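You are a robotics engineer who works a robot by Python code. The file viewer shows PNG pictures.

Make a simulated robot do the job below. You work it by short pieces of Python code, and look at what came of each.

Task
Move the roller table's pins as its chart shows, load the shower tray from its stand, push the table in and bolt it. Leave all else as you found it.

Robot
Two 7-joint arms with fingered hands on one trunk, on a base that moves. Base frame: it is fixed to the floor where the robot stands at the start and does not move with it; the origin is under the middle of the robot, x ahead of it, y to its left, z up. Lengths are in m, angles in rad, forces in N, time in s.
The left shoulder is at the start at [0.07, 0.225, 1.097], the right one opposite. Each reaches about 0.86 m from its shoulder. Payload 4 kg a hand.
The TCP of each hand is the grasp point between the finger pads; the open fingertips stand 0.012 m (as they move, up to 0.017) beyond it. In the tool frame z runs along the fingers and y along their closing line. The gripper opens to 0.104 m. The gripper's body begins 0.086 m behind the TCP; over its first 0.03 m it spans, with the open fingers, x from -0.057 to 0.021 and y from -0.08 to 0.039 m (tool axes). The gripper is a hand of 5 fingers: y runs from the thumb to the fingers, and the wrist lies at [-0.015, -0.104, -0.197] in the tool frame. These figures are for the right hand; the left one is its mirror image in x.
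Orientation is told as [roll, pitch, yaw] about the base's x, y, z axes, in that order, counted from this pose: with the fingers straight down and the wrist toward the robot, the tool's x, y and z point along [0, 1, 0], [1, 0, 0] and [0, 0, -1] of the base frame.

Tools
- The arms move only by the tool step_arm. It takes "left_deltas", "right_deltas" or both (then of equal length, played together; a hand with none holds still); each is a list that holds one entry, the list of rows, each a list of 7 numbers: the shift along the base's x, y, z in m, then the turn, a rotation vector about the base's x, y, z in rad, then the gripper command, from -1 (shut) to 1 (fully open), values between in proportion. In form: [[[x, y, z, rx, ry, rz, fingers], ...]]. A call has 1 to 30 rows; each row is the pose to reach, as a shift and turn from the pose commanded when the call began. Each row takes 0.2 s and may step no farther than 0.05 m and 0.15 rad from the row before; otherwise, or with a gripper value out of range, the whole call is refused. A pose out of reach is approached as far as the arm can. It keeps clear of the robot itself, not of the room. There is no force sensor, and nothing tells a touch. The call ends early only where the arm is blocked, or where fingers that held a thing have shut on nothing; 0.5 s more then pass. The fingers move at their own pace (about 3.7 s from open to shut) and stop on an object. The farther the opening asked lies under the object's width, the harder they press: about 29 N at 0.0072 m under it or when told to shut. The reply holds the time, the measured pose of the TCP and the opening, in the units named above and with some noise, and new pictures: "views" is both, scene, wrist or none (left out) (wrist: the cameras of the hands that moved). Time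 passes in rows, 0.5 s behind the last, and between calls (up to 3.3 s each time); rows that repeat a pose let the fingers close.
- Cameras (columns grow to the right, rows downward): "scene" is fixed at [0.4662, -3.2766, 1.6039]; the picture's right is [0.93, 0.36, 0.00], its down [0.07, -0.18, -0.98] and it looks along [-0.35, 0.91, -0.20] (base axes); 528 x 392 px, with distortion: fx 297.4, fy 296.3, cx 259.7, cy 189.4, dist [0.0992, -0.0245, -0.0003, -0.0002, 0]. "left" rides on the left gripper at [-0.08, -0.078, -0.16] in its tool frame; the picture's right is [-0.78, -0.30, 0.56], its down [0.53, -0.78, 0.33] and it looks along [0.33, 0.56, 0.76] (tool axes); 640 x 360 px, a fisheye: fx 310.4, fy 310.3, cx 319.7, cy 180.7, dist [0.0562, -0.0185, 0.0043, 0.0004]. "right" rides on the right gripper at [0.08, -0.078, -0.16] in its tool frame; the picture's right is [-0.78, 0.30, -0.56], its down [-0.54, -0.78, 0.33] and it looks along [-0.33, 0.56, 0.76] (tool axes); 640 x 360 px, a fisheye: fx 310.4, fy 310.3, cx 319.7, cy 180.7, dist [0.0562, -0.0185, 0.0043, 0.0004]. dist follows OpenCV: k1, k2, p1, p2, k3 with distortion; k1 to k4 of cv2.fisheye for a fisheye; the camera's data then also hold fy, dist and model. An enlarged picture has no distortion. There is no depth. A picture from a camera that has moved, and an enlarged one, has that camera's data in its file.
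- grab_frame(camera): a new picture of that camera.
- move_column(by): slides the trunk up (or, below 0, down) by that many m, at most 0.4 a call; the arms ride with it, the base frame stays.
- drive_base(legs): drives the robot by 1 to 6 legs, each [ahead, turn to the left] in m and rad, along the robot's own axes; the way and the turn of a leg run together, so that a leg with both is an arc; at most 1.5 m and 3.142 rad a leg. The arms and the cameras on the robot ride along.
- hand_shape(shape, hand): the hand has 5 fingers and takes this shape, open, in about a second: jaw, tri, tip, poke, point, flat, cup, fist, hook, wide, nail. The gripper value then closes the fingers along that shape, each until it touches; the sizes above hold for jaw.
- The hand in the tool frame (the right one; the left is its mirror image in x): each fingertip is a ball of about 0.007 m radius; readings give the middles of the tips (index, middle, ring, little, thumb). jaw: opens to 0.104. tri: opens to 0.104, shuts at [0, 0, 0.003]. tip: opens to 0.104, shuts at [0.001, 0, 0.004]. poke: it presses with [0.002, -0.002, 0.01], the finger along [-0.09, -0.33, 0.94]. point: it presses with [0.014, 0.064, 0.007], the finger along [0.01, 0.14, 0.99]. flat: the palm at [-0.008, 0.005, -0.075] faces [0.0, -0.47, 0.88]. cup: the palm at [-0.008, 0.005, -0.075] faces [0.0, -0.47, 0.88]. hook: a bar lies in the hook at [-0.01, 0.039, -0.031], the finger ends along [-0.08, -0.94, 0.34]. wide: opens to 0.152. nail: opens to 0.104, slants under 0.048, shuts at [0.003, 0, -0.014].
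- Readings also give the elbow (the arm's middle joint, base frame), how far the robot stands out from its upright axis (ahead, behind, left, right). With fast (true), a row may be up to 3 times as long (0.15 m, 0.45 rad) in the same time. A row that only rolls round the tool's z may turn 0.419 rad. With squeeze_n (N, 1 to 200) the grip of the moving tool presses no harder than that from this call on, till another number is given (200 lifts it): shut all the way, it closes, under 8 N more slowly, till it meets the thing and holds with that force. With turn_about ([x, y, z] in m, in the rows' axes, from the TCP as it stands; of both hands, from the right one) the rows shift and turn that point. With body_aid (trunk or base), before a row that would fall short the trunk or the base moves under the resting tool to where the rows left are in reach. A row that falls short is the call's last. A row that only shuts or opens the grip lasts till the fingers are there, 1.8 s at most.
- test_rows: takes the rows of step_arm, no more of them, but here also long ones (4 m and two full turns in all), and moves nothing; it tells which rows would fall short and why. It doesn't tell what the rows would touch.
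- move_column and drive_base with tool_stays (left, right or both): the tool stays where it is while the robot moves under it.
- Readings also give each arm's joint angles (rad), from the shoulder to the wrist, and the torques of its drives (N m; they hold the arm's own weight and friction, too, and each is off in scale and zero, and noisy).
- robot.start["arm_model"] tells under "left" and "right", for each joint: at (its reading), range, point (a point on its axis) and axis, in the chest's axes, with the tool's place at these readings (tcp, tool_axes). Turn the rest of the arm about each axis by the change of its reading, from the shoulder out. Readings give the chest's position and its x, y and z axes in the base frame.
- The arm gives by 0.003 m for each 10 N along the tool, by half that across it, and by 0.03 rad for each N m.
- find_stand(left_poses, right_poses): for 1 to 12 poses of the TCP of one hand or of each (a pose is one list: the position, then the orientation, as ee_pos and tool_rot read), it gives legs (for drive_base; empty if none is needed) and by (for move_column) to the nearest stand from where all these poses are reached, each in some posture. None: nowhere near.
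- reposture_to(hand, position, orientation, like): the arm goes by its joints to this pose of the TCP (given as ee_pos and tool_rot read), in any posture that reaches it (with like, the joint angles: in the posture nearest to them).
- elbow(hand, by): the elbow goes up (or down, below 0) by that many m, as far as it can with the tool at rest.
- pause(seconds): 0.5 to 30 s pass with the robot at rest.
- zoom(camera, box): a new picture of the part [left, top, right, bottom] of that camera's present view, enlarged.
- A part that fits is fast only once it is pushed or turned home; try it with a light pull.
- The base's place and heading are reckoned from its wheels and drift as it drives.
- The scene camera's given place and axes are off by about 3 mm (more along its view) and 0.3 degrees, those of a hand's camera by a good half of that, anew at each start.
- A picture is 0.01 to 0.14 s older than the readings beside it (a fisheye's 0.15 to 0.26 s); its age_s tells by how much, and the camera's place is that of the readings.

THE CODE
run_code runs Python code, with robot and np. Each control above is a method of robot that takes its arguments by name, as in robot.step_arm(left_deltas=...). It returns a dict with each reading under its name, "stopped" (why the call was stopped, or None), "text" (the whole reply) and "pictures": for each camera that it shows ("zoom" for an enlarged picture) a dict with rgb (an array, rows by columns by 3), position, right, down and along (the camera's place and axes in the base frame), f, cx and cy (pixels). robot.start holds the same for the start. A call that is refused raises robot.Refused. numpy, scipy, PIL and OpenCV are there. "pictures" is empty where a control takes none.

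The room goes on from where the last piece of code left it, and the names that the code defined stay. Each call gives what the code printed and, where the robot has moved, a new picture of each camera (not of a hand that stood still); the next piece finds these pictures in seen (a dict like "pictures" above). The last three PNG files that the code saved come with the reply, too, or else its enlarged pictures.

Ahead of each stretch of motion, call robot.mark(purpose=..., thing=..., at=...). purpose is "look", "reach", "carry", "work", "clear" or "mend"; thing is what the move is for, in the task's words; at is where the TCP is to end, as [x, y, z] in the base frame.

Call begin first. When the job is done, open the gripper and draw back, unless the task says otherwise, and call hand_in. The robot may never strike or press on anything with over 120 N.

Request:
begin()

```text
The code runs in /workdir/runs/start0.
time: 0.0
left_ee_pos: [0.551, 0.1705, 1.0537]
left_tool_rot: [0.0, 0.002, 0.0]
left_gripper_width: 0.1039
left_shape: jaw
left_fingertips: [[-0.0062, 0.0586, 0.0019], [0.0101, 0.0595, 0.0044], [0.0283, 0.0604, 0.0001], [0.043, 0.0565, -0.0189], [0.0002, -0.0593, 0.0021]]
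left_joint angles: [1.316, 0.576, -0.71, 1.888, 0.911, -1.97, 0.846]
left_joint torques: [16.21, 1.08, 4.47, 1.72, -0.66, 0.44, 0.01]
left_elbow: [0.3515, 0.3919, 1.042]
right_ee_pos: [0.5485, -0.2678, 1.006]
right_tool_rot: [0.0, 0.0, -0.001]
right_gripper_width: 0.1036
right_shape: jaw
right_fingertips: [[0.0055, 0.0577, 0.0034], [-0.0114, 0.0589, 0.0049], [-0.0271, 0.059, 0.0005], [-0.0424, 0.0567, -0.0192], [-0.0002, -0.0592, 0.0019]]
right_joint angles: [1.276, 0.962, -0.843, 1.948, -2.059, 1.646, -2.365]
right_joint torques: [12.22, 3.56, 5.55, -0.09, -0.37, -0.23, 0.15]
right_elbow: [0.2655, -0.4852, 1.0498]
trunk travel left (down, up): [-0.592, 0.348]
robot x, y, heading: [0.0022, 0.0023, -0.002]
stands out: [0.627, 0.27, 0.472, 0.567]
chest position: [0.0002, 0.0007, 1.0973]
chest axes: [[1.0, 0.0, -0.0002], [0.0, 1.0, 0.0], [0.0002, 0.0, 1.0]]
at 0 s; pictures: scene, right, left
```

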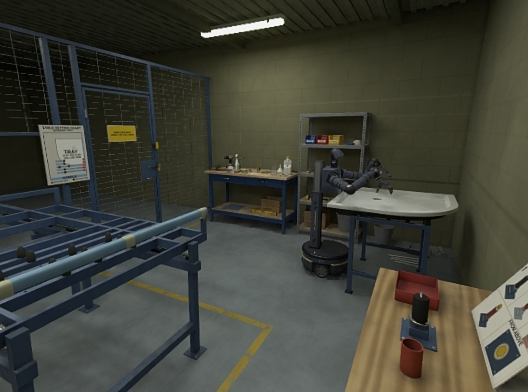

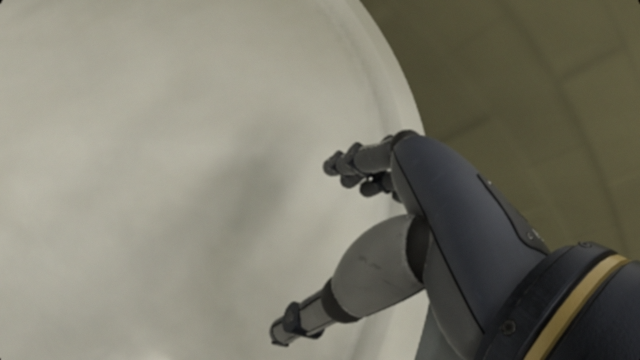

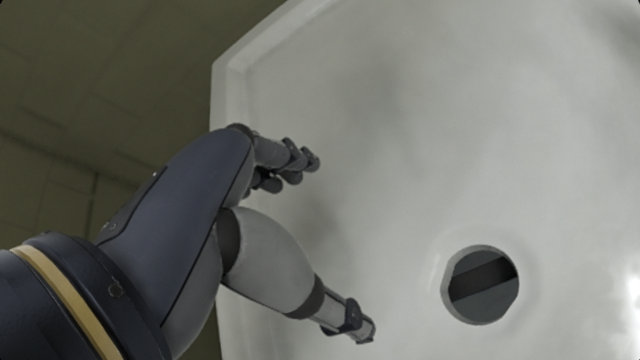

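```python
from PIL import Image
import cv2, json
print(robot.start.keys())
print(robot.start['arm_model'])
p=robot.start['pictures']['scene']
print({k:v for k,v in p.items() if k!='rgb'})
def save(p,name):
    Image.fromarray(np.asarray(p['rgb']).astype(np.uint8)).save(name)
def Z(cam,box,name):
    r=robot.zoom(camera=cam,box=box); p=r['pictures']['zoom']; save(p,name); return p
z1=Z('scene',[25,115,105,195],'a.png')
z2=Z('scene',[0,180,264,392],'b.png')
z3=Z('scene',[290,130,470,300],'c.png')
print({k:v for k,v in z1.items() if k!='rgb'}, z1['rgb'].shape)
```

```text
dict_keys(['stopped', 'text', 'time', 'left_ee_pos', 'left_tool_rot', 'left_gripper_width', 'left_shape', 'left_fingertips', 'left_joint angles', 'left_joint torques', 'left_elbow', 'right_ee_pos', 'right_tool_rot', 'right_gripper_width', 'right_shape', 'right_fingertips', 'right_joint angles', 'right_joint torques', 'right_elbow', 'trunk travel left (down, up)', 'robot x, y, heading', 'stands out', 'chest position', 'chest axes', 'pictures', 'arm_model'])
{'left': {'at': [1.31615, 0.57509, -0.71105, 1.88914, 0.91176, -1.97013, 0.84701], 'range': [[-1.15192, 2.96706], [-0.40143, 2.56563], [-2.56563, 2.56563], [0.03491, 2.51327], [-2.86234, 2.86234], [-2.00713, 2.00713], [-3.00197, 3.00197]], 'point': [[0.0698, 0.155, 0.0001], [0.0698, 0.225, 0.0001], [0.1502, 0.2789, -0.0208], [0.3485, 0.3936, -0.0567], [0.3924, 0.332, 0.0105], [0.4457, 0.1865, 0.1534], [0.4788, 0.1865, 0.1095]], 'axis': [[0.0, -1.0, 0.0], [0.2517, 0.0, 0.9678], [-0.8121, -0.544, 0.2112], [0.2347, -0.6358, -0.7353], [-0.2532, 0.6903, -0.6777], [-0.5983, -0.6622, -0.451], [-0.602, 0.0, 0.7985]], 'slides': [False, False, False, False, False, False, False], 'tcp': [0.5502, 0.1715, -0.0439], 'tool_axes': [[0.0, 1.0, 0.0], [1.0, 0.0, 0.0002],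 [0.0002, 0.0, -1.0]]}, 'right': {'at': [1.27549, 0.96133, -0.84247, 1.94796, -2.05879, 1.64567, -2.3651], 'range': [[-1.15192, 2.96706], [-0.40143, 2.56563], [-2.56563, 2.56563], [0.03491, 2.51327], [-2.86234, 2.86234], [-2.00713, 2.00713], [-3.00197, 3.00197]], 'point': [[0.0698, -0.155, 0.0001], [0.0698, -0.225, 0.0001], [0.124, -0.3061, -0.0164], [0.2661, -0.487, -0.0457], [0.3339, -0.4297, 0.003], [0.444, -0.2823, 0.1059], [0.4771, -0.2823, 0.0619]], 'axis': [[0.0, -1.0, 0.0], [-0.2908, 0.0, -0.9568], [0.5477, -0.8199, -0.1665], [-0.3051, -0.381, 0.8728], [0.5225, 0.6993, 0.4879], [-0.5603, 0.7129, -0.4218], [0.6018, 0.0005, -0.7986]], 'slides': [False, False, False, False, False, False, False], 'tcp': [0.5485, -0.2672, -0.0914], 'tool_axes': [[-0.0008, 1.0, 0.0], [1.0, 0.0008, 0.0], [0.0, 0.0, -1.0]]}}
{'position': array([ 0.4662, -3.2766,  1.6039]), 'right': array([0.9325, 0.3613, 0.    ]), 'down': array([ 0.0715, -0.1846, -0.9802]), 'along': array([-0.3541,  0.914 , -0.198 ]), 'f': 297.4, 'cx': 259.7, 'cy': 189.4, 'fy': 296.3, 'dist': array([ 0.0992, -0.0245, -0.0003, -0.0002,  0.    ]), 'model': 'radial', 'age_s': 0.05}
{'position': array([ 0.4662, -3.2766,  1.6039]), 'right': array([0.9325, 0.3613, 0.    ]), 'down': array([ 0.0715, -0.1846, -0.9802]), 'along': array([-0.3541,  0.914 , -0.198 ]), 'f': 1497.0, 'cx': 1205.3, 'cy': 365.1, 'age_s': 0.05} (393, 528, 3)
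at 0 s; pictures: a.png, b.png, c.png
```

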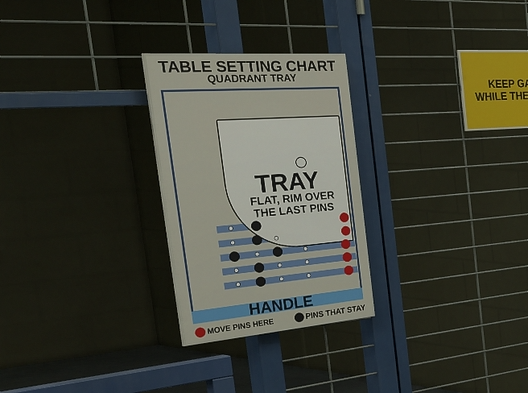

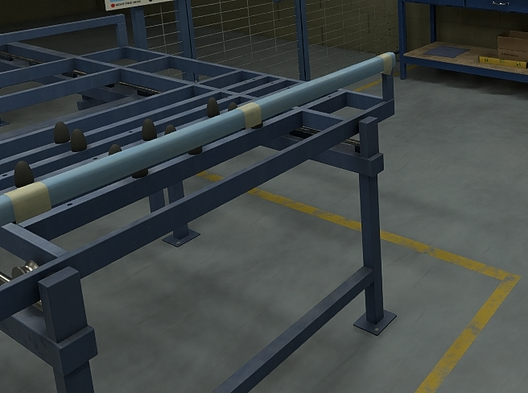

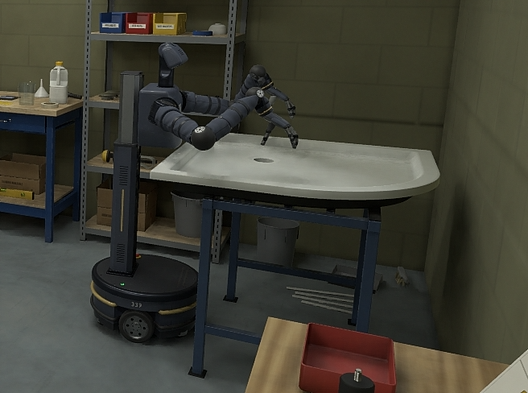

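```python
z1=Z('scene',[48,150,96,186],'a.png')
z2=Z('scene',[0,215,120,305],'b.png')
z3=Z('scene',[90,190,220,290],'c.png')
for n in 'abc':
    im=Image.open(n+'.png'); im.resize((im.width*2,im.height*2),Image.LANCZOS).save(n+'.png')
```

```text
at 0 s; pictures: a.png, b.png, c.png
```

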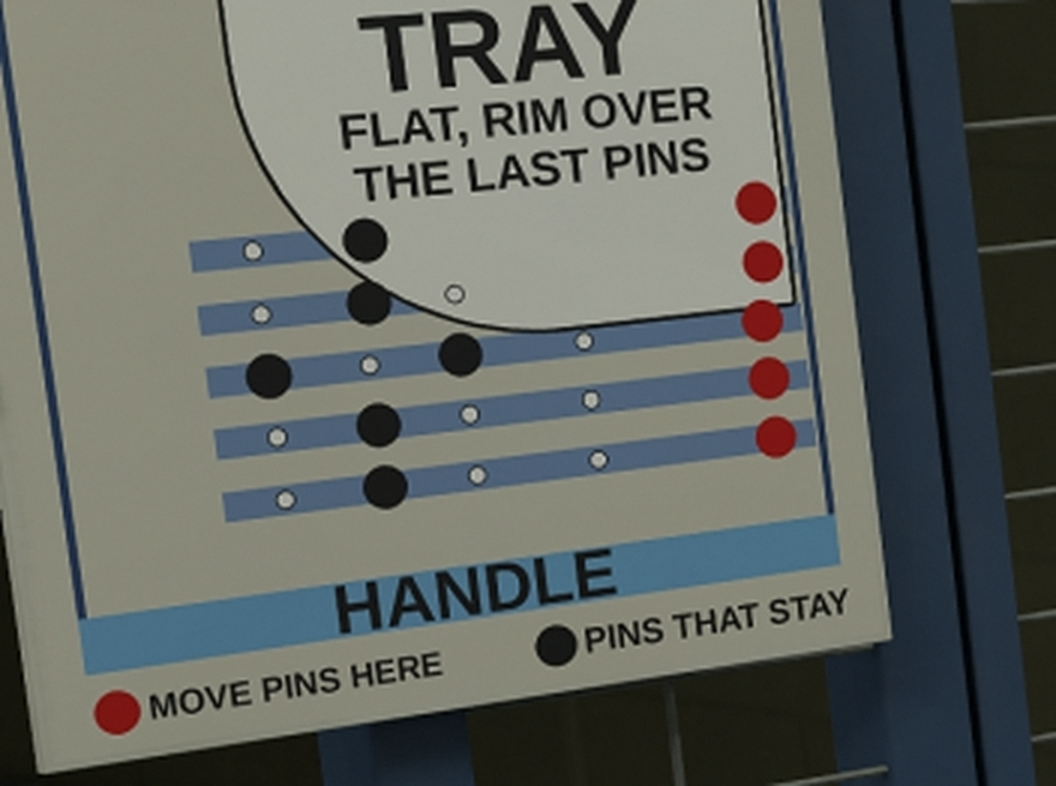

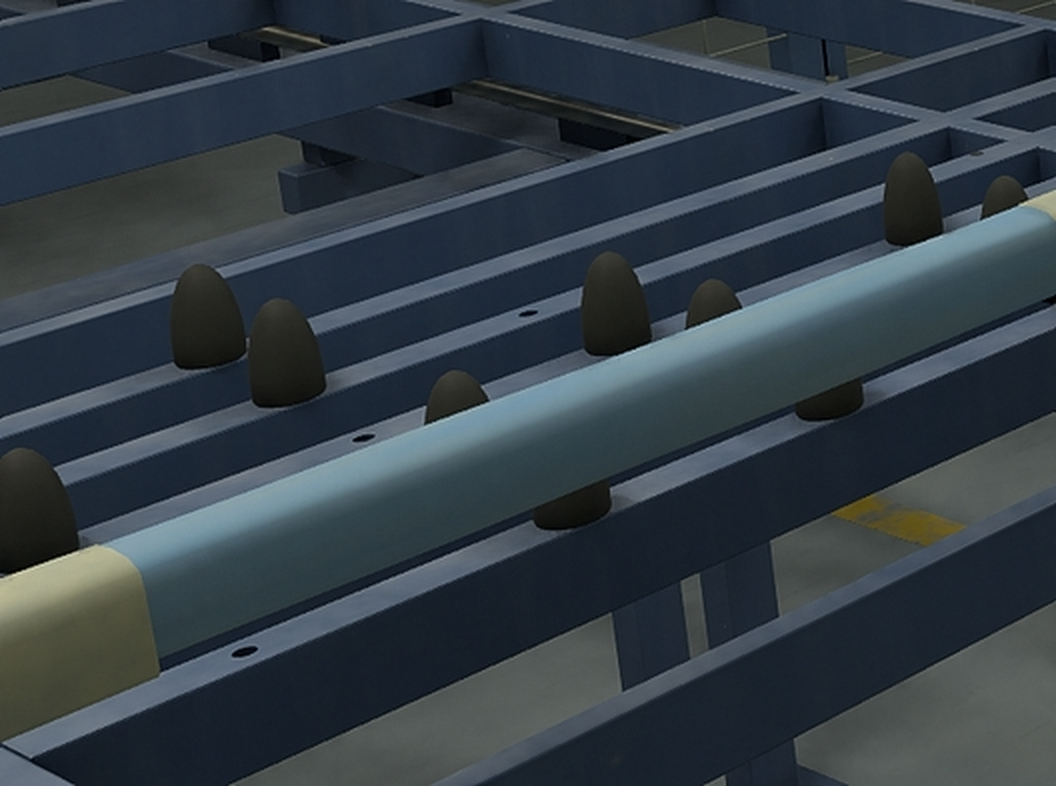

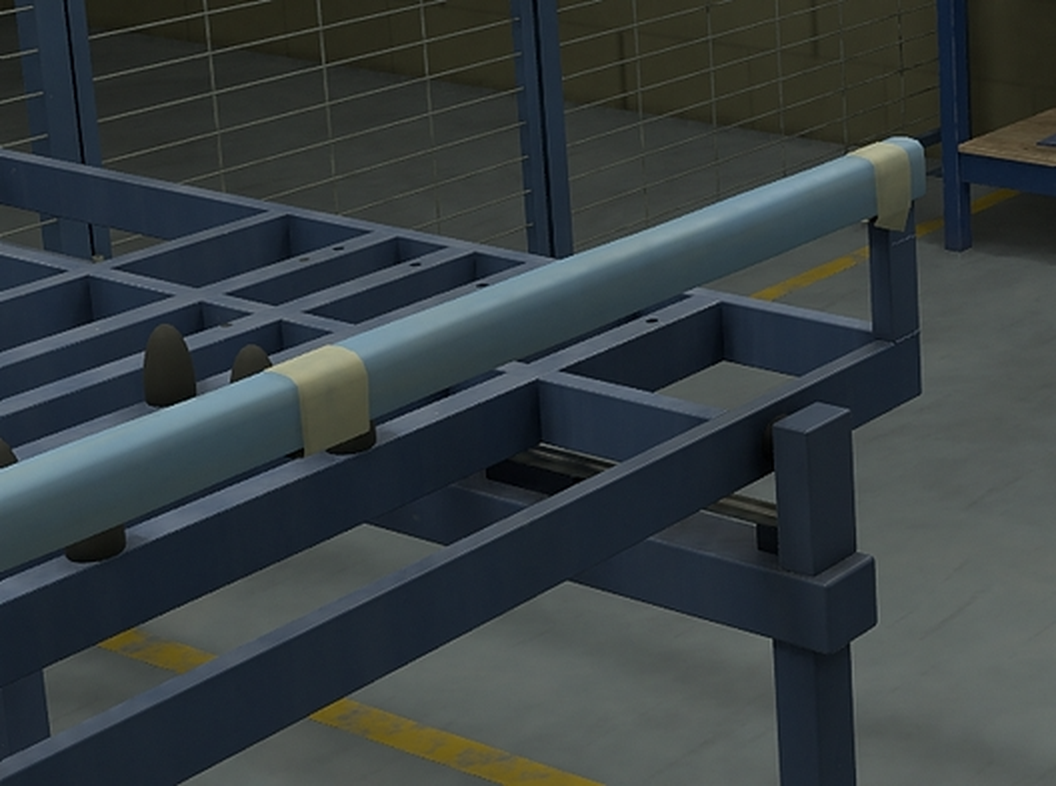

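```python
def Z(cam,box,name,s=2):
    r=robot.zoom(camera=cam,box=box); p=r['pictures']['zoom']
    im=Image.fromarray(np.asarray(p['rgb']).astype(np.uint8)); im.resize((im.width*s,im.height*s),Image.LANCZOS).save(name); return p
z1=Z('scene',[0,160,130,260],'a.png')
z2=Z('scene',[0,260,130,392],'b.png')
z3=Z('scene',[320,160,470,240],'c.png')
```

```text
at 0 s; pictures: a.png, b.png, c.png
```

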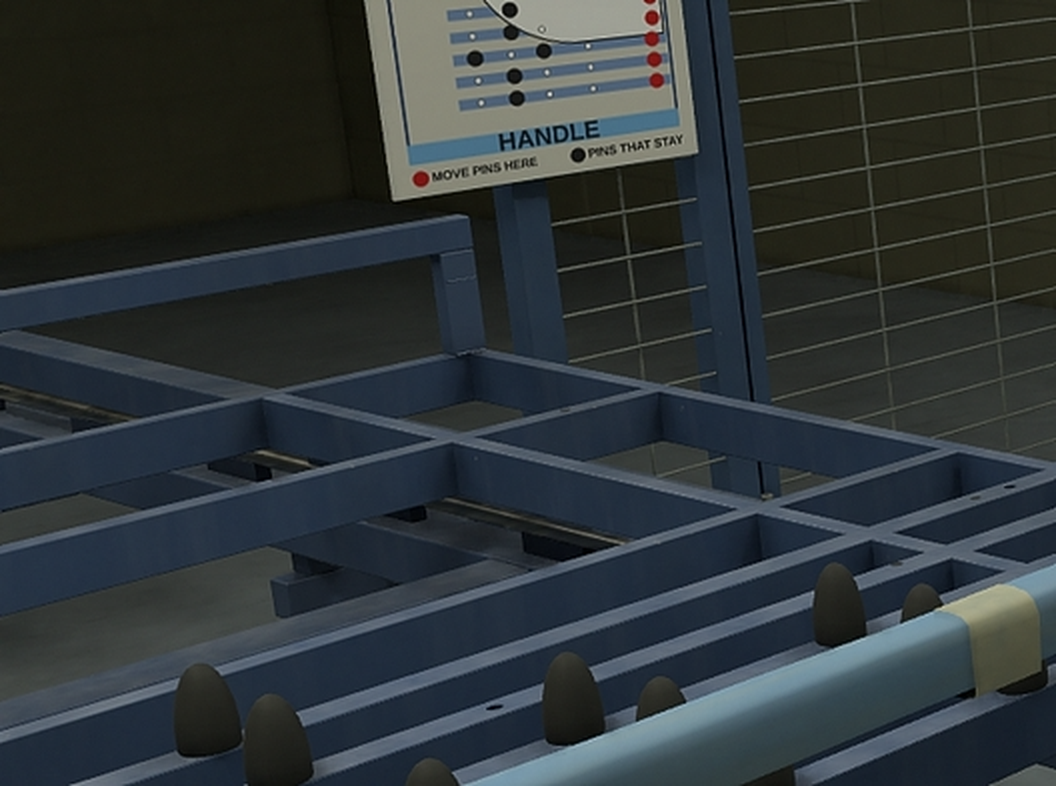

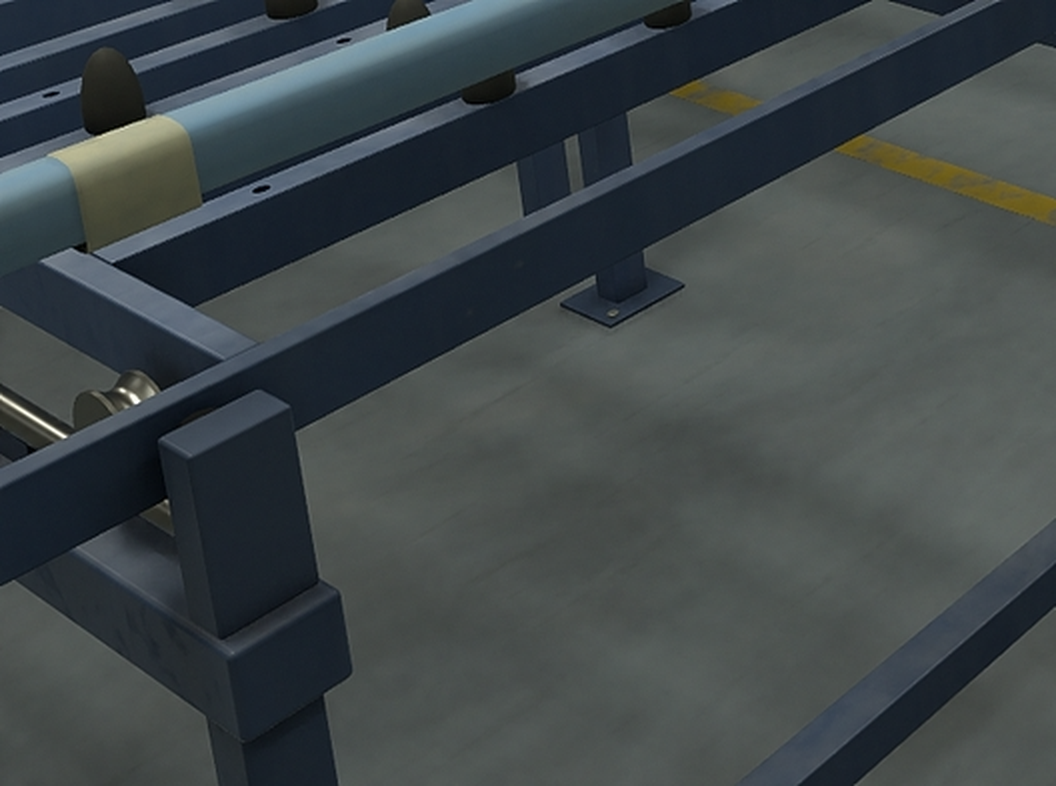

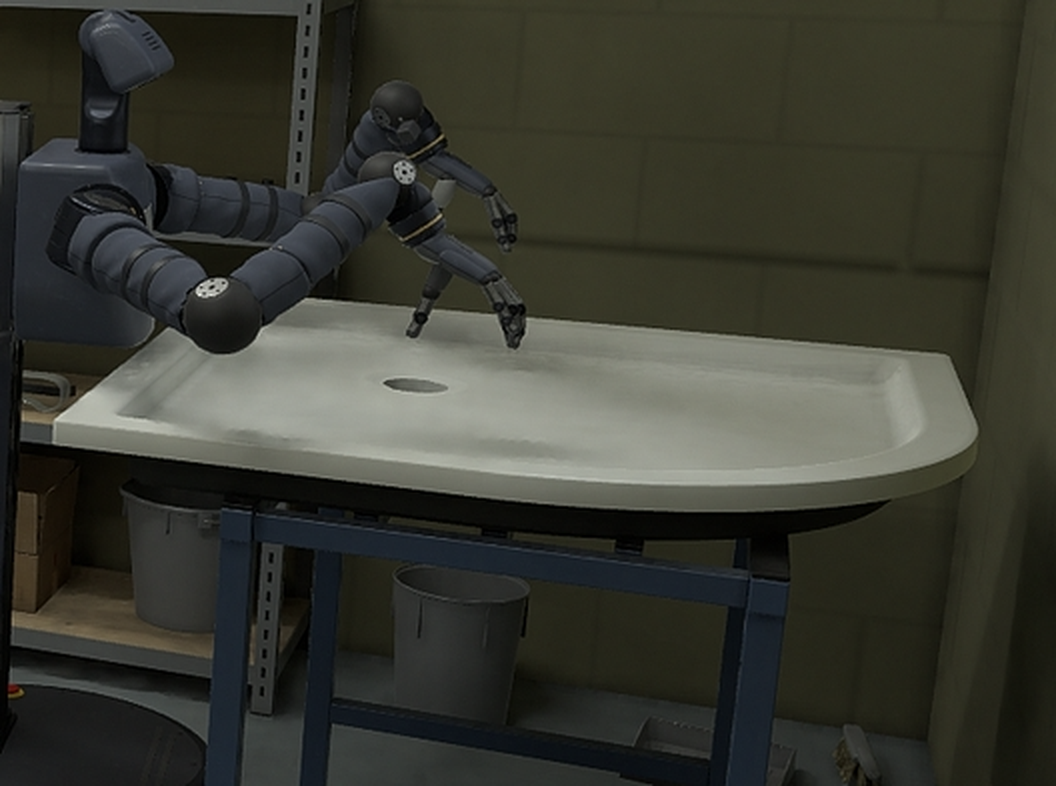

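```python
np.set_printoptions(precision=4,suppress=True,linewidth=160)
def ray(p,u,v,s=1):
    u=(u+0.5)/s-0.5; v=(v+0.5)/s-0.5
    fx=p['f']; fy=p.get('fy',fx)
    K=np.array([[fx,0,p['cx']],[0,fy,p['cy']],[0,0,1.]])
    if 'dist' in p and p['dist'] is not None:
        pt=np.array([[[u,v]]],float)
        if p.get('model')=='radial': x,y=cv2.undistortPoints(pt,K,np.array(p['dist'],float))[0,0]
        else: x,y=cv2.fisheye.undistortPoints(pt,K,np.array(p['dist'],float))[0,0]
    else:
        x=(u-p['cx'])/fx; y=(v-p['cy'])/fy
    d=np.array(p['right'])*x+np.array(p['down'])*y+np.array(p['along'])
    return np.array(p['position'],float), d/np.linalg.norm(d)
def onpl(p,u,v,val,ax=2,s=1):
    o,d=ray(p,u,v,s); t=(val-o[ax])/d[ax]; return o+t*d
def proj(p,X,s=1):
    X=np.atleast_2d(np.array(X,float))-np.array(p['position'])
    C=np.stack([X@np.array(p['right']),X@np.array(p['down']),X@np.array(p['along'])],1)
    fx=p['f']; fy=p.get('fy',fx)
    K=np.array([[fx,0,p['cx']],[0,fy,p['cy']],[0,0,1.]])
    if 'dist' in p and p['dist'] is not None:
        if p.get('model')=='radial': uv=cv2.projectPoints(C,np.zeros(3),np.zeros(3),K,np.array(p['dist'],float))[0][:,0]
        else:
            r=np.hypot(C[:,0],C[:,1]); th=np.arctan2(r,C[:,2]); k=p['dist']
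            td=th*(1+k[0]*th**2+k[1]*th**4+k[2]*th**6+k[3]*th**8)
            uv=np.stack([fx*td*C[:,0]/np.maximum(r,1e-9)+p['cx'],fy*td*C[:,1]/np.maximum(r,1e-9)+p['cy']],1)
    else:
        uv=np.stack([fx*C[:,0]/C[:,2]+p['cx'],fy*C[:,1]/C[:,2]+p['cy']],1)
    return (uv+0.5)*s-0.5
S=robot.start['pictures']['scene']
print('table front right foot',onpl(S,195,352,0))
print('table mid foot', onpl(z2,622,297,0,s=2))
print('stand near-left foot',onpl(S,349,292,0))
print('yellow corner',onpl(S,270,327,0), onpl(S,222,391,0), onpl(S,105,275,0))
print('robot base',onpl(S,325,272,0))
print('bench legs', onpl(S,283,233,0), onpl(S,211,221,0))
print('fence', onpl(S,160,222,0), onpl(S,211,212,0))
for z in (0.75,0.8,0.85,0.9,0.95,1.0):
    print(z,'wood table corner',onpl(S,380,268,z),onpl(S,345,391,z), 'handle end',onpl(S,205,209,z),onpl(S,0,283,z))
za=Z('scene',[160,195,230,365],'a.png')
zb=Z('scene',[100,115,170,185],'b.png')
zc=Z('scene',[340,250,528,392],'c.png')
```

```text
table front right foot [-0.6757 -1.6308  0.    ]
table mid foot [-1.8746 -1.4859  0.    ]
stand near-left foot [ 0.3004 -0.3849  0.    ]
yellow corner [-0.2549 -1.1811  0.    ] [-0.3375 -1.8466  0.    ] [-2.2631 -0.9709  0.    ]
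robot base [ 0.0141 -0.0509  0.    ]
bench legs [-0.804   1.0169 -0.    ] [-2.1806  1.158   0.    ]
fence [-2.9839  0.7998  0.    ] [-2.4815  1.6727  0.    ]
0.75 wood table corner [ 0.5304 -1.3734  0.75  ] [ 0.4143 -2.3662  0.75  ] handle end [-1.2255 -0.5594  0.75  ] [-1.4507 -2.2971  0.75  ]
0.8 wood table corner [ 0.5267 -1.4849  0.8   ] [ 0.4173 -2.4195  0.8   ] handle end [-1.1264 -0.7185  0.8   ] [-1.3384 -2.3544  0.8   ]
0.85 wood table corner [ 0.5229 -1.5963  0.85  ] [ 0.4203 -2.4728  0.85  ] handle end [-1.0273 -0.8777  0.85  ] [-1.2262 -2.4118  0.85  ]
0.9 wood table corner [ 0.5192 -1.7077  0.9   ] [ 0.4234 -2.5261  0.9   ] handle end [-0.9283 -1.0368  0.9   ] [-1.1139 -2.4692  0.9   ]
0.95 wood table corner [ 0.5154 -1.8192  0.95  ] [ 0.4264 -2.5794  0.95  ] handle end [-0.8292 -1.1959  0.95  ] [-1.0017 -2.5265  0.95  ]
1.0 wood table corner [ 0.5116 -1.9306  1.    ] [ 0.4295 -2.6327  1.    ] handle end [-0.7302 -1.355   1.    ] [-0.8894 -2.5839  1.    ]
at 0 s; pictures: a.png, b.png, c.png
```

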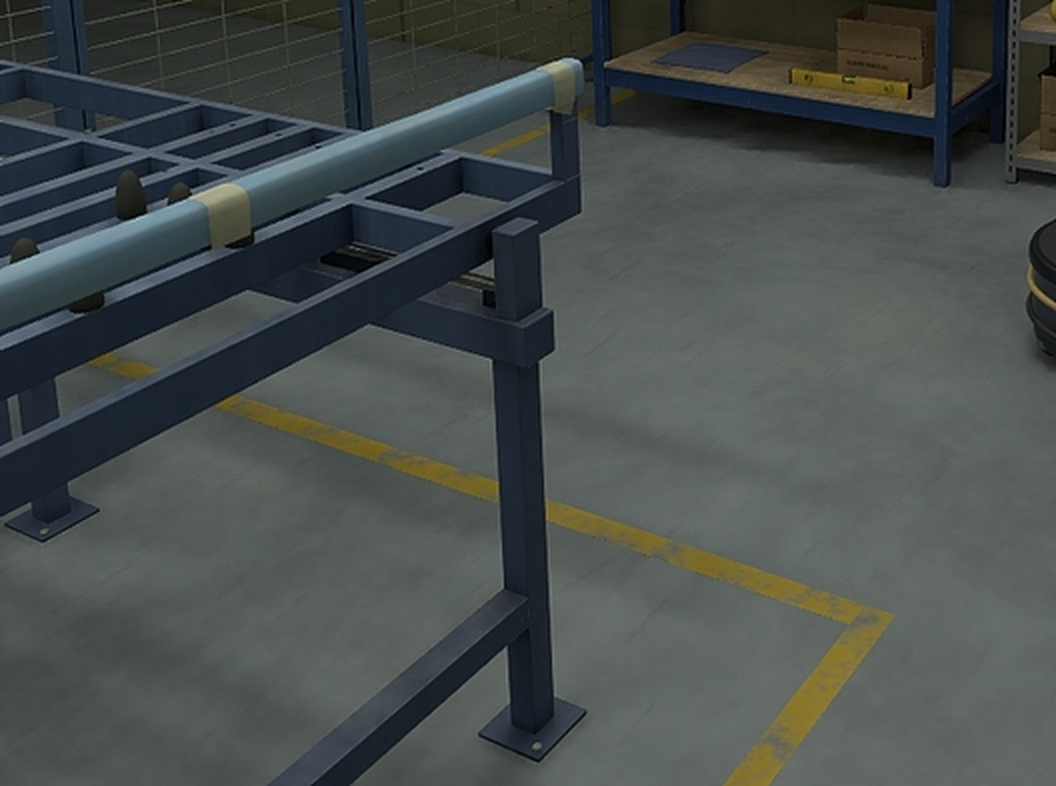

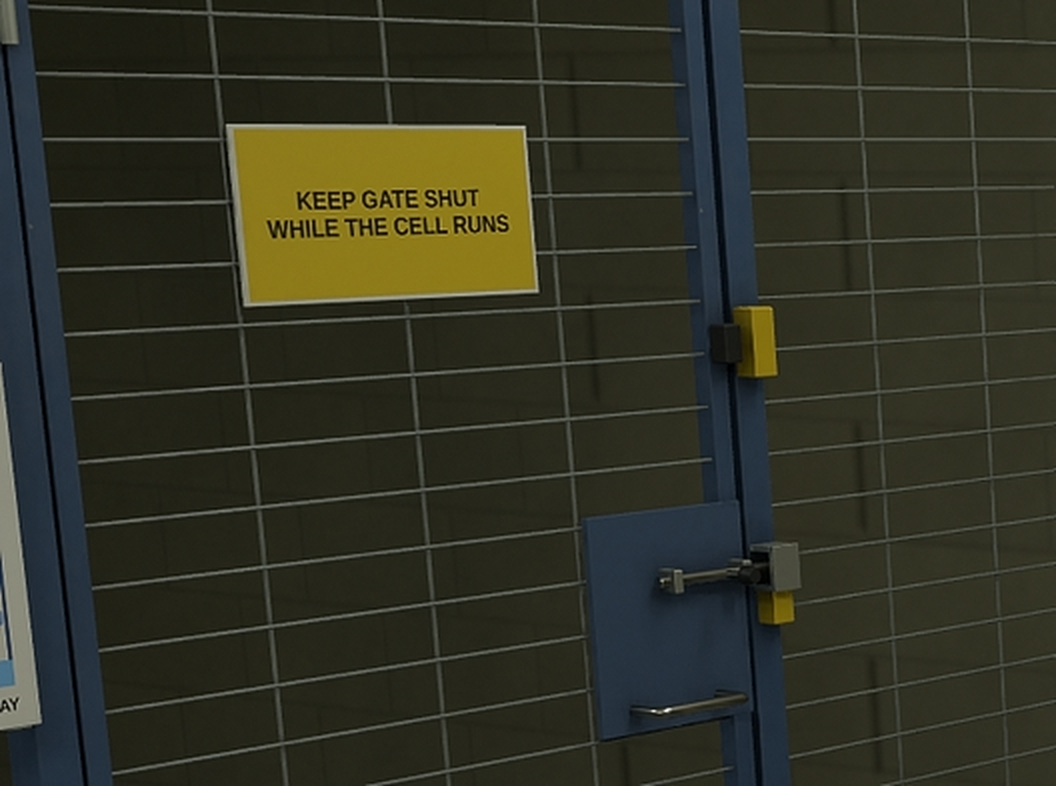

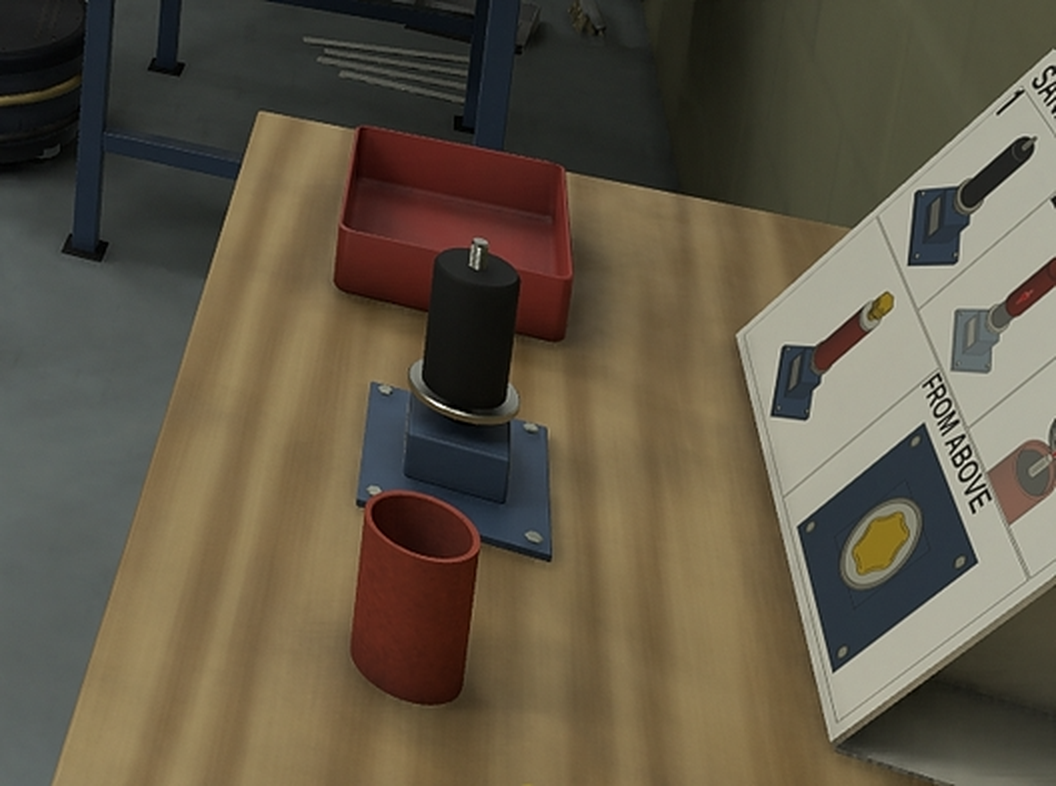

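```python
zA=Z('scene',[0,225,88,291],'a.png')
zB=Z('scene',[70,205,158,271],'b.png')
zC=Z('scene',[130,200,218,266],'c.png')
f=onpl(za,536,735,0,s=2); print('leg near corner',f)
for nm,(u,v) in dict(posttop=(516,238),beamtop=(522,330),beambot=(526,366)).items():
    o,d=ray(za,u,v,2); t=np.linalg.norm(f[:2]-o[:2])/np.linalg.norm(d[:2]); print(nm,o+t*d)
```

```text
leg near corner [-0.6603 -1.6448  0.    ]
posttop [-0.6562 -1.642   0.8236]
beamtop [-0.6542 -1.6406  0.68  ]
beambot [-0.6515 -1.6387  0.6225]
at 0 s; pictures: a.png, b.png, c.png
```

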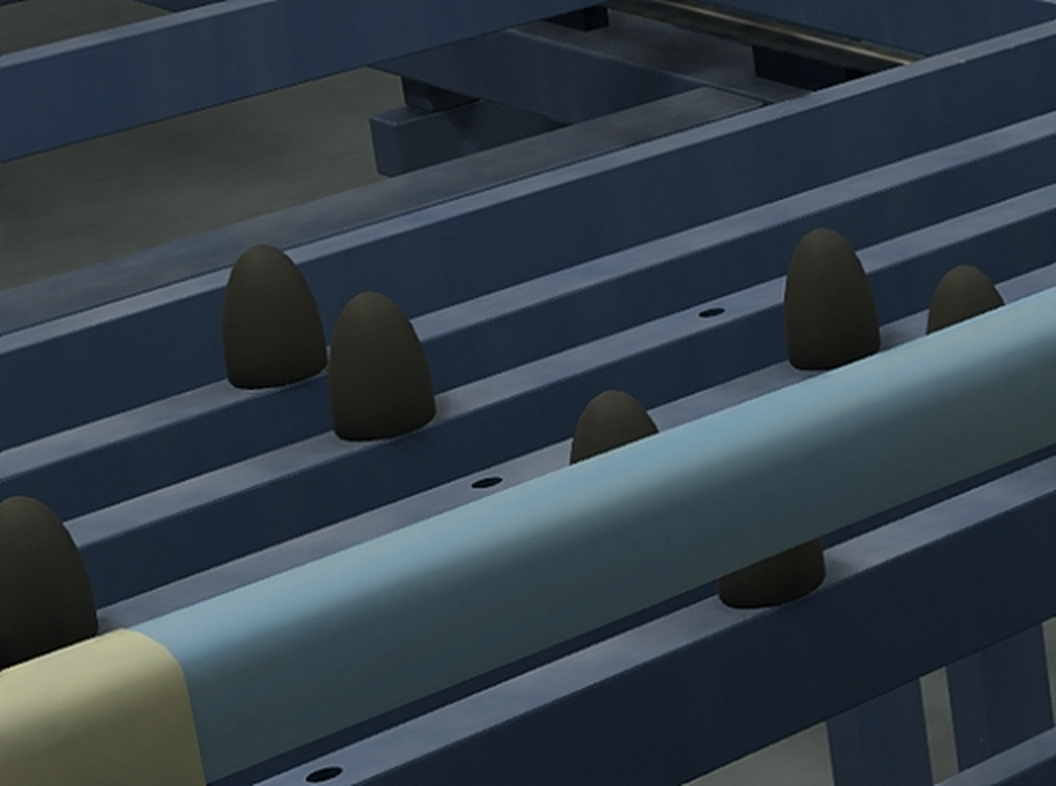

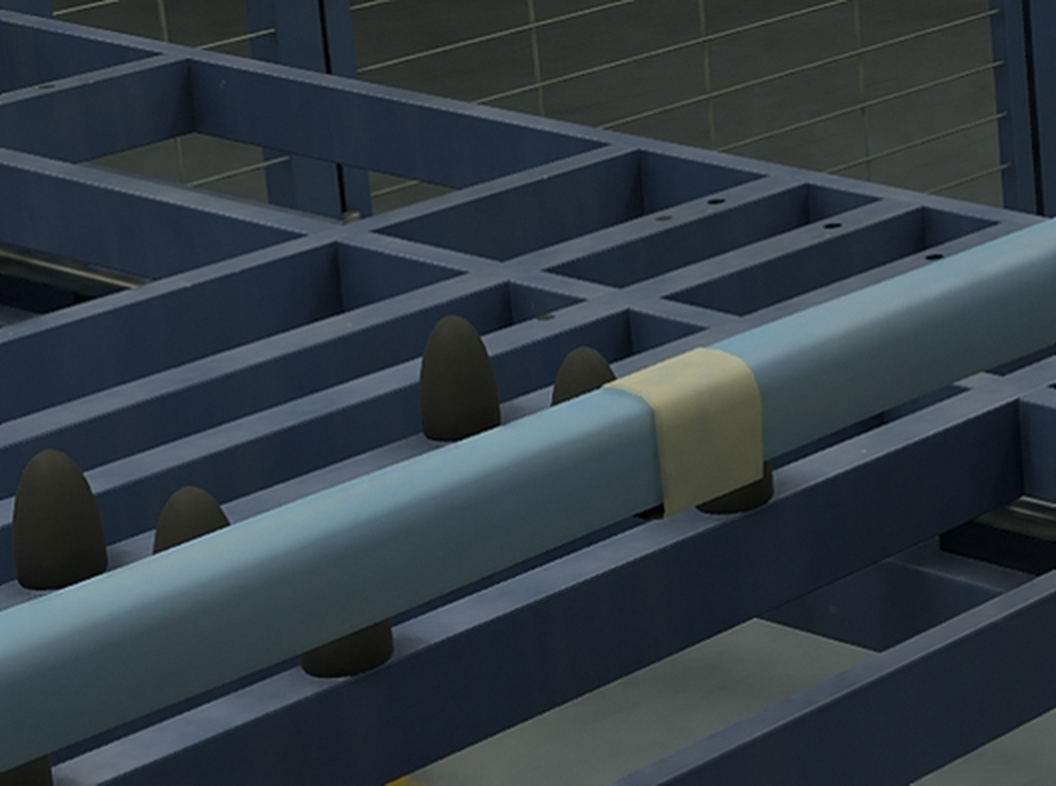

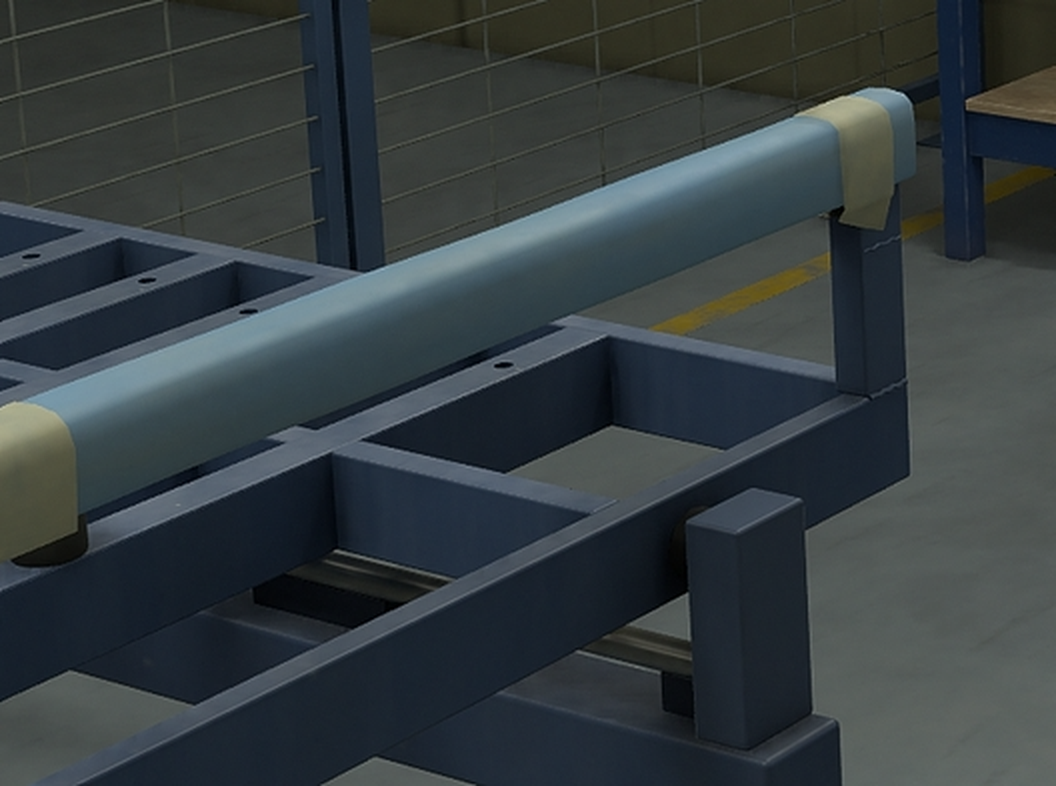

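```python
ptsA={'r5c2':(276,372),'r4c2':(385,422),'r3c2h':(486,483),'r4c3h':(712,312),'r3c3':(835,355),'r1c2':(772,589),'r1c1h':(323,774)}
ptsB={'r3c3':(62,575),'r3c4':(461,428),'r1c3':(347,661),'r1c4':(735,499),'r5c5h':(716,201),'r4c5h':(833,226),'r3c5h':(934,257)}
ptsC={'r5c5h':(31,256),'r4c5h':(147,280),'r3c5h':(248,311),'r1c5h':(503,365),'cornerFR':(908,382),'FRedge':(50,783)}
for zt in (0.84,):
    for P,pts in ((zA,ptsA),(zB,ptsB),(zC,ptsC)):
        for k,(u,v) in pts.items():
            X=onpl(P,u,v,zt,s=2)
            th=np.radians(173.0); a=np.array([np.cos(th),np.sin(th)]); b=np.array([-a[1],a[0]])
            print(k,X,((X[:2]-f[:2])@a).round(3),((X[:2]-f[:2])@b).round(3))
zT=Z('scene',[322,165,412,232],'a.png')
zT2=Z('scene',[380,165,470,232],'b.png')
zCh=Z('scene',[34,120,96,190],'c.png')
```

```text
r5c2 [-1.4856 -2.1606  0.84  ] 0.756 0.612
r4c2 [-1.3709 -2.1812  0.84  ] 0.64 0.619
r3c2h [-1.2548 -2.2102  0.84  ] 0.521 0.634
r4c3h [-1.3507 -2.0243  0.84  ] 0.639 0.461
r3c3 [-1.2373 -2.0413  0.84  ] 0.524 0.464
r1c2 [-1.0262 -2.2377  0.84  ] 0.291 0.633
r1c1h [-1.047  -2.4177  0.84  ] 0.29 0.814
r3c3 [-1.2379 -2.0415  0.84  ] 0.525 0.464
r3c4 [-1.2144 -1.8049  0.84  ] 0.53 0.226
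r1c3 [-1.0088 -2.066   0.84  ] 0.295 0.461
r1c4 [-0.9845 -1.8317  0.84  ] 0.299 0.225
r5c5h [-1.4035 -1.4079  0.84  ] 0.767 -0.145
r4c5h [-1.2856 -1.4233  0.84  ] 0.648 -0.144
r3c5h [-1.1741 -1.4521  0.84  ] 0.533 -0.129
r5c5h [-1.4031 -1.4086  0.84  ] 0.766 -0.144
r4c5h [-1.2868 -1.4225  0.84  ] 0.649 -0.144
r3c5h [-1.1745 -1.4515  0.84  ] 0.534 -0.129
r1c5h [-0.9451 -1.4801  0.84  ] 0.303 -0.129
cornerFR [-0.6843 -1.4139  0.84  ] 0.052 -0.226
FRedge [-0.7703 -2.0577  0.84  ] 0.059 0.423
at 0 s; pictures: a.png, b.png, c.png
```

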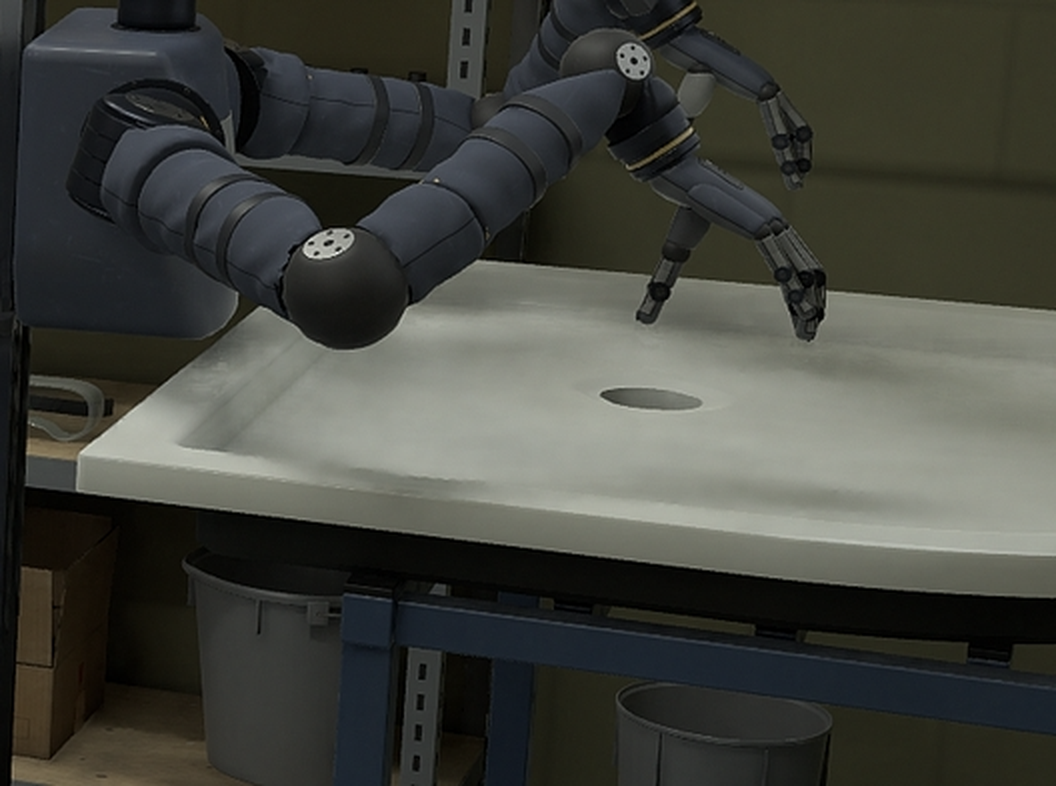

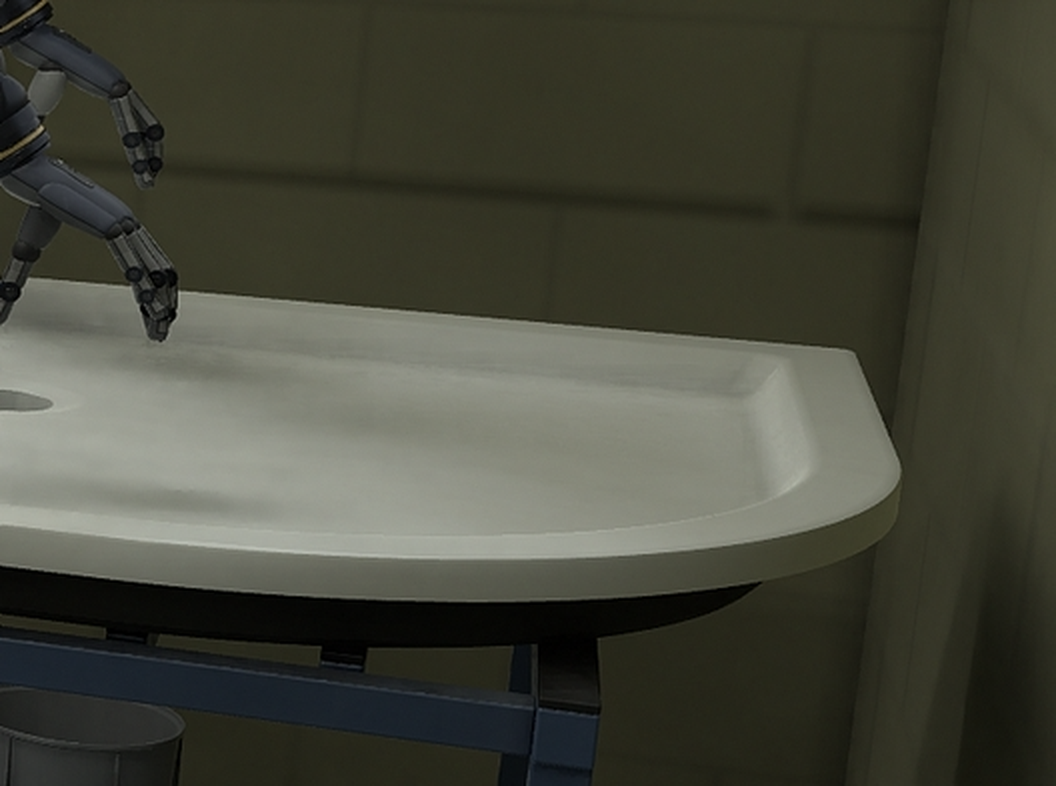

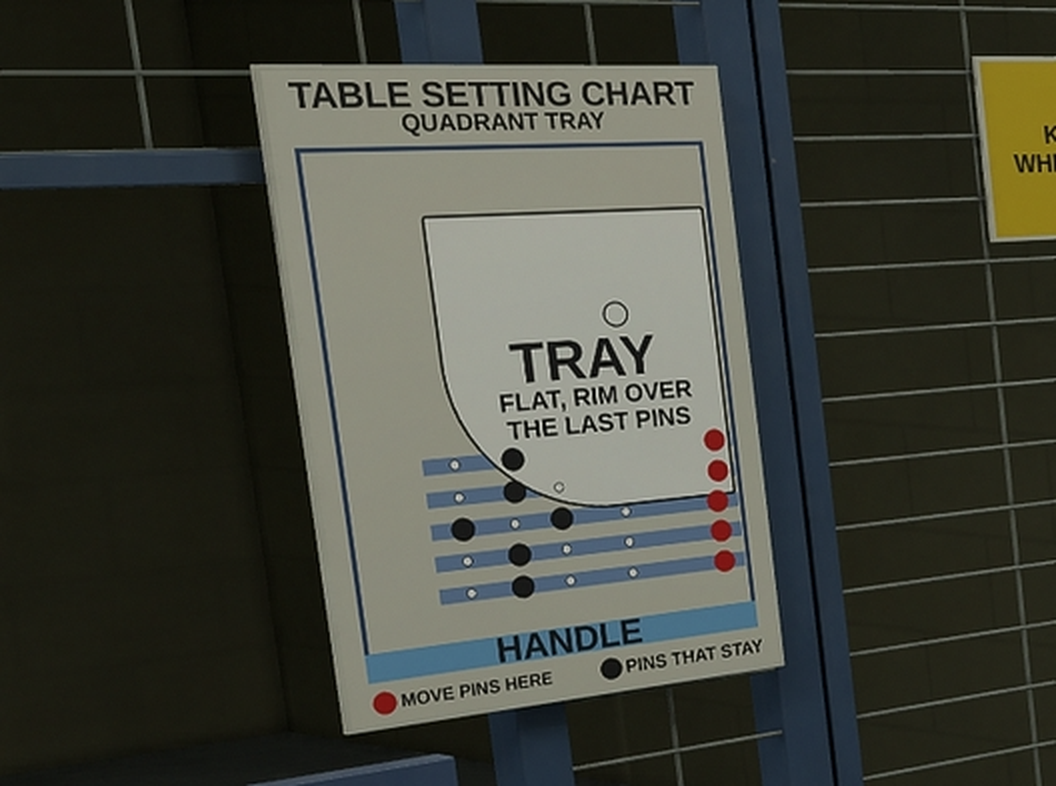

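```python
def tri(*rs):
    A=np.zeros((3,3)); b=np.zeros(3)
    for o,d in rs:
        M=np.eye(3)-np.outer(d,d); A+=M; b+=M@o
    X=np.linalg.solve(A,b)
    return X,[round(float(np.linalg.norm(np.cross(X-o,d))),4) for o,d in rs]
def G(cam,name=None,s=2):
    p=robot.grab_frame(camera=cam)['pictures'][cam]
    if name:
        im=Image.fromarray(np.asarray(p['rgb']).astype(np.uint8)); im.resize((im.width*s,im.height*s),Image.LANCZOS).save(name)
    return p
L0=G('left','a.png'); R0=G('right','b.png')
print(tri(ray(L0,212,65),ray(zT2,853,351,2)))
print(tri(ray(L0,480,285),ray(zT,651,399,2)))
zS=Z('scene',[335,200,465,300],'c.png')
```

```text
(array([1.2256, 0.4058, 0.8992]), [0.0066, 0.0066])
(array([0.5012, 0.1166, 0.8611]), [0.0019, 0.0019])
at 0 s; pictures: a.png, b.png, c.png
```

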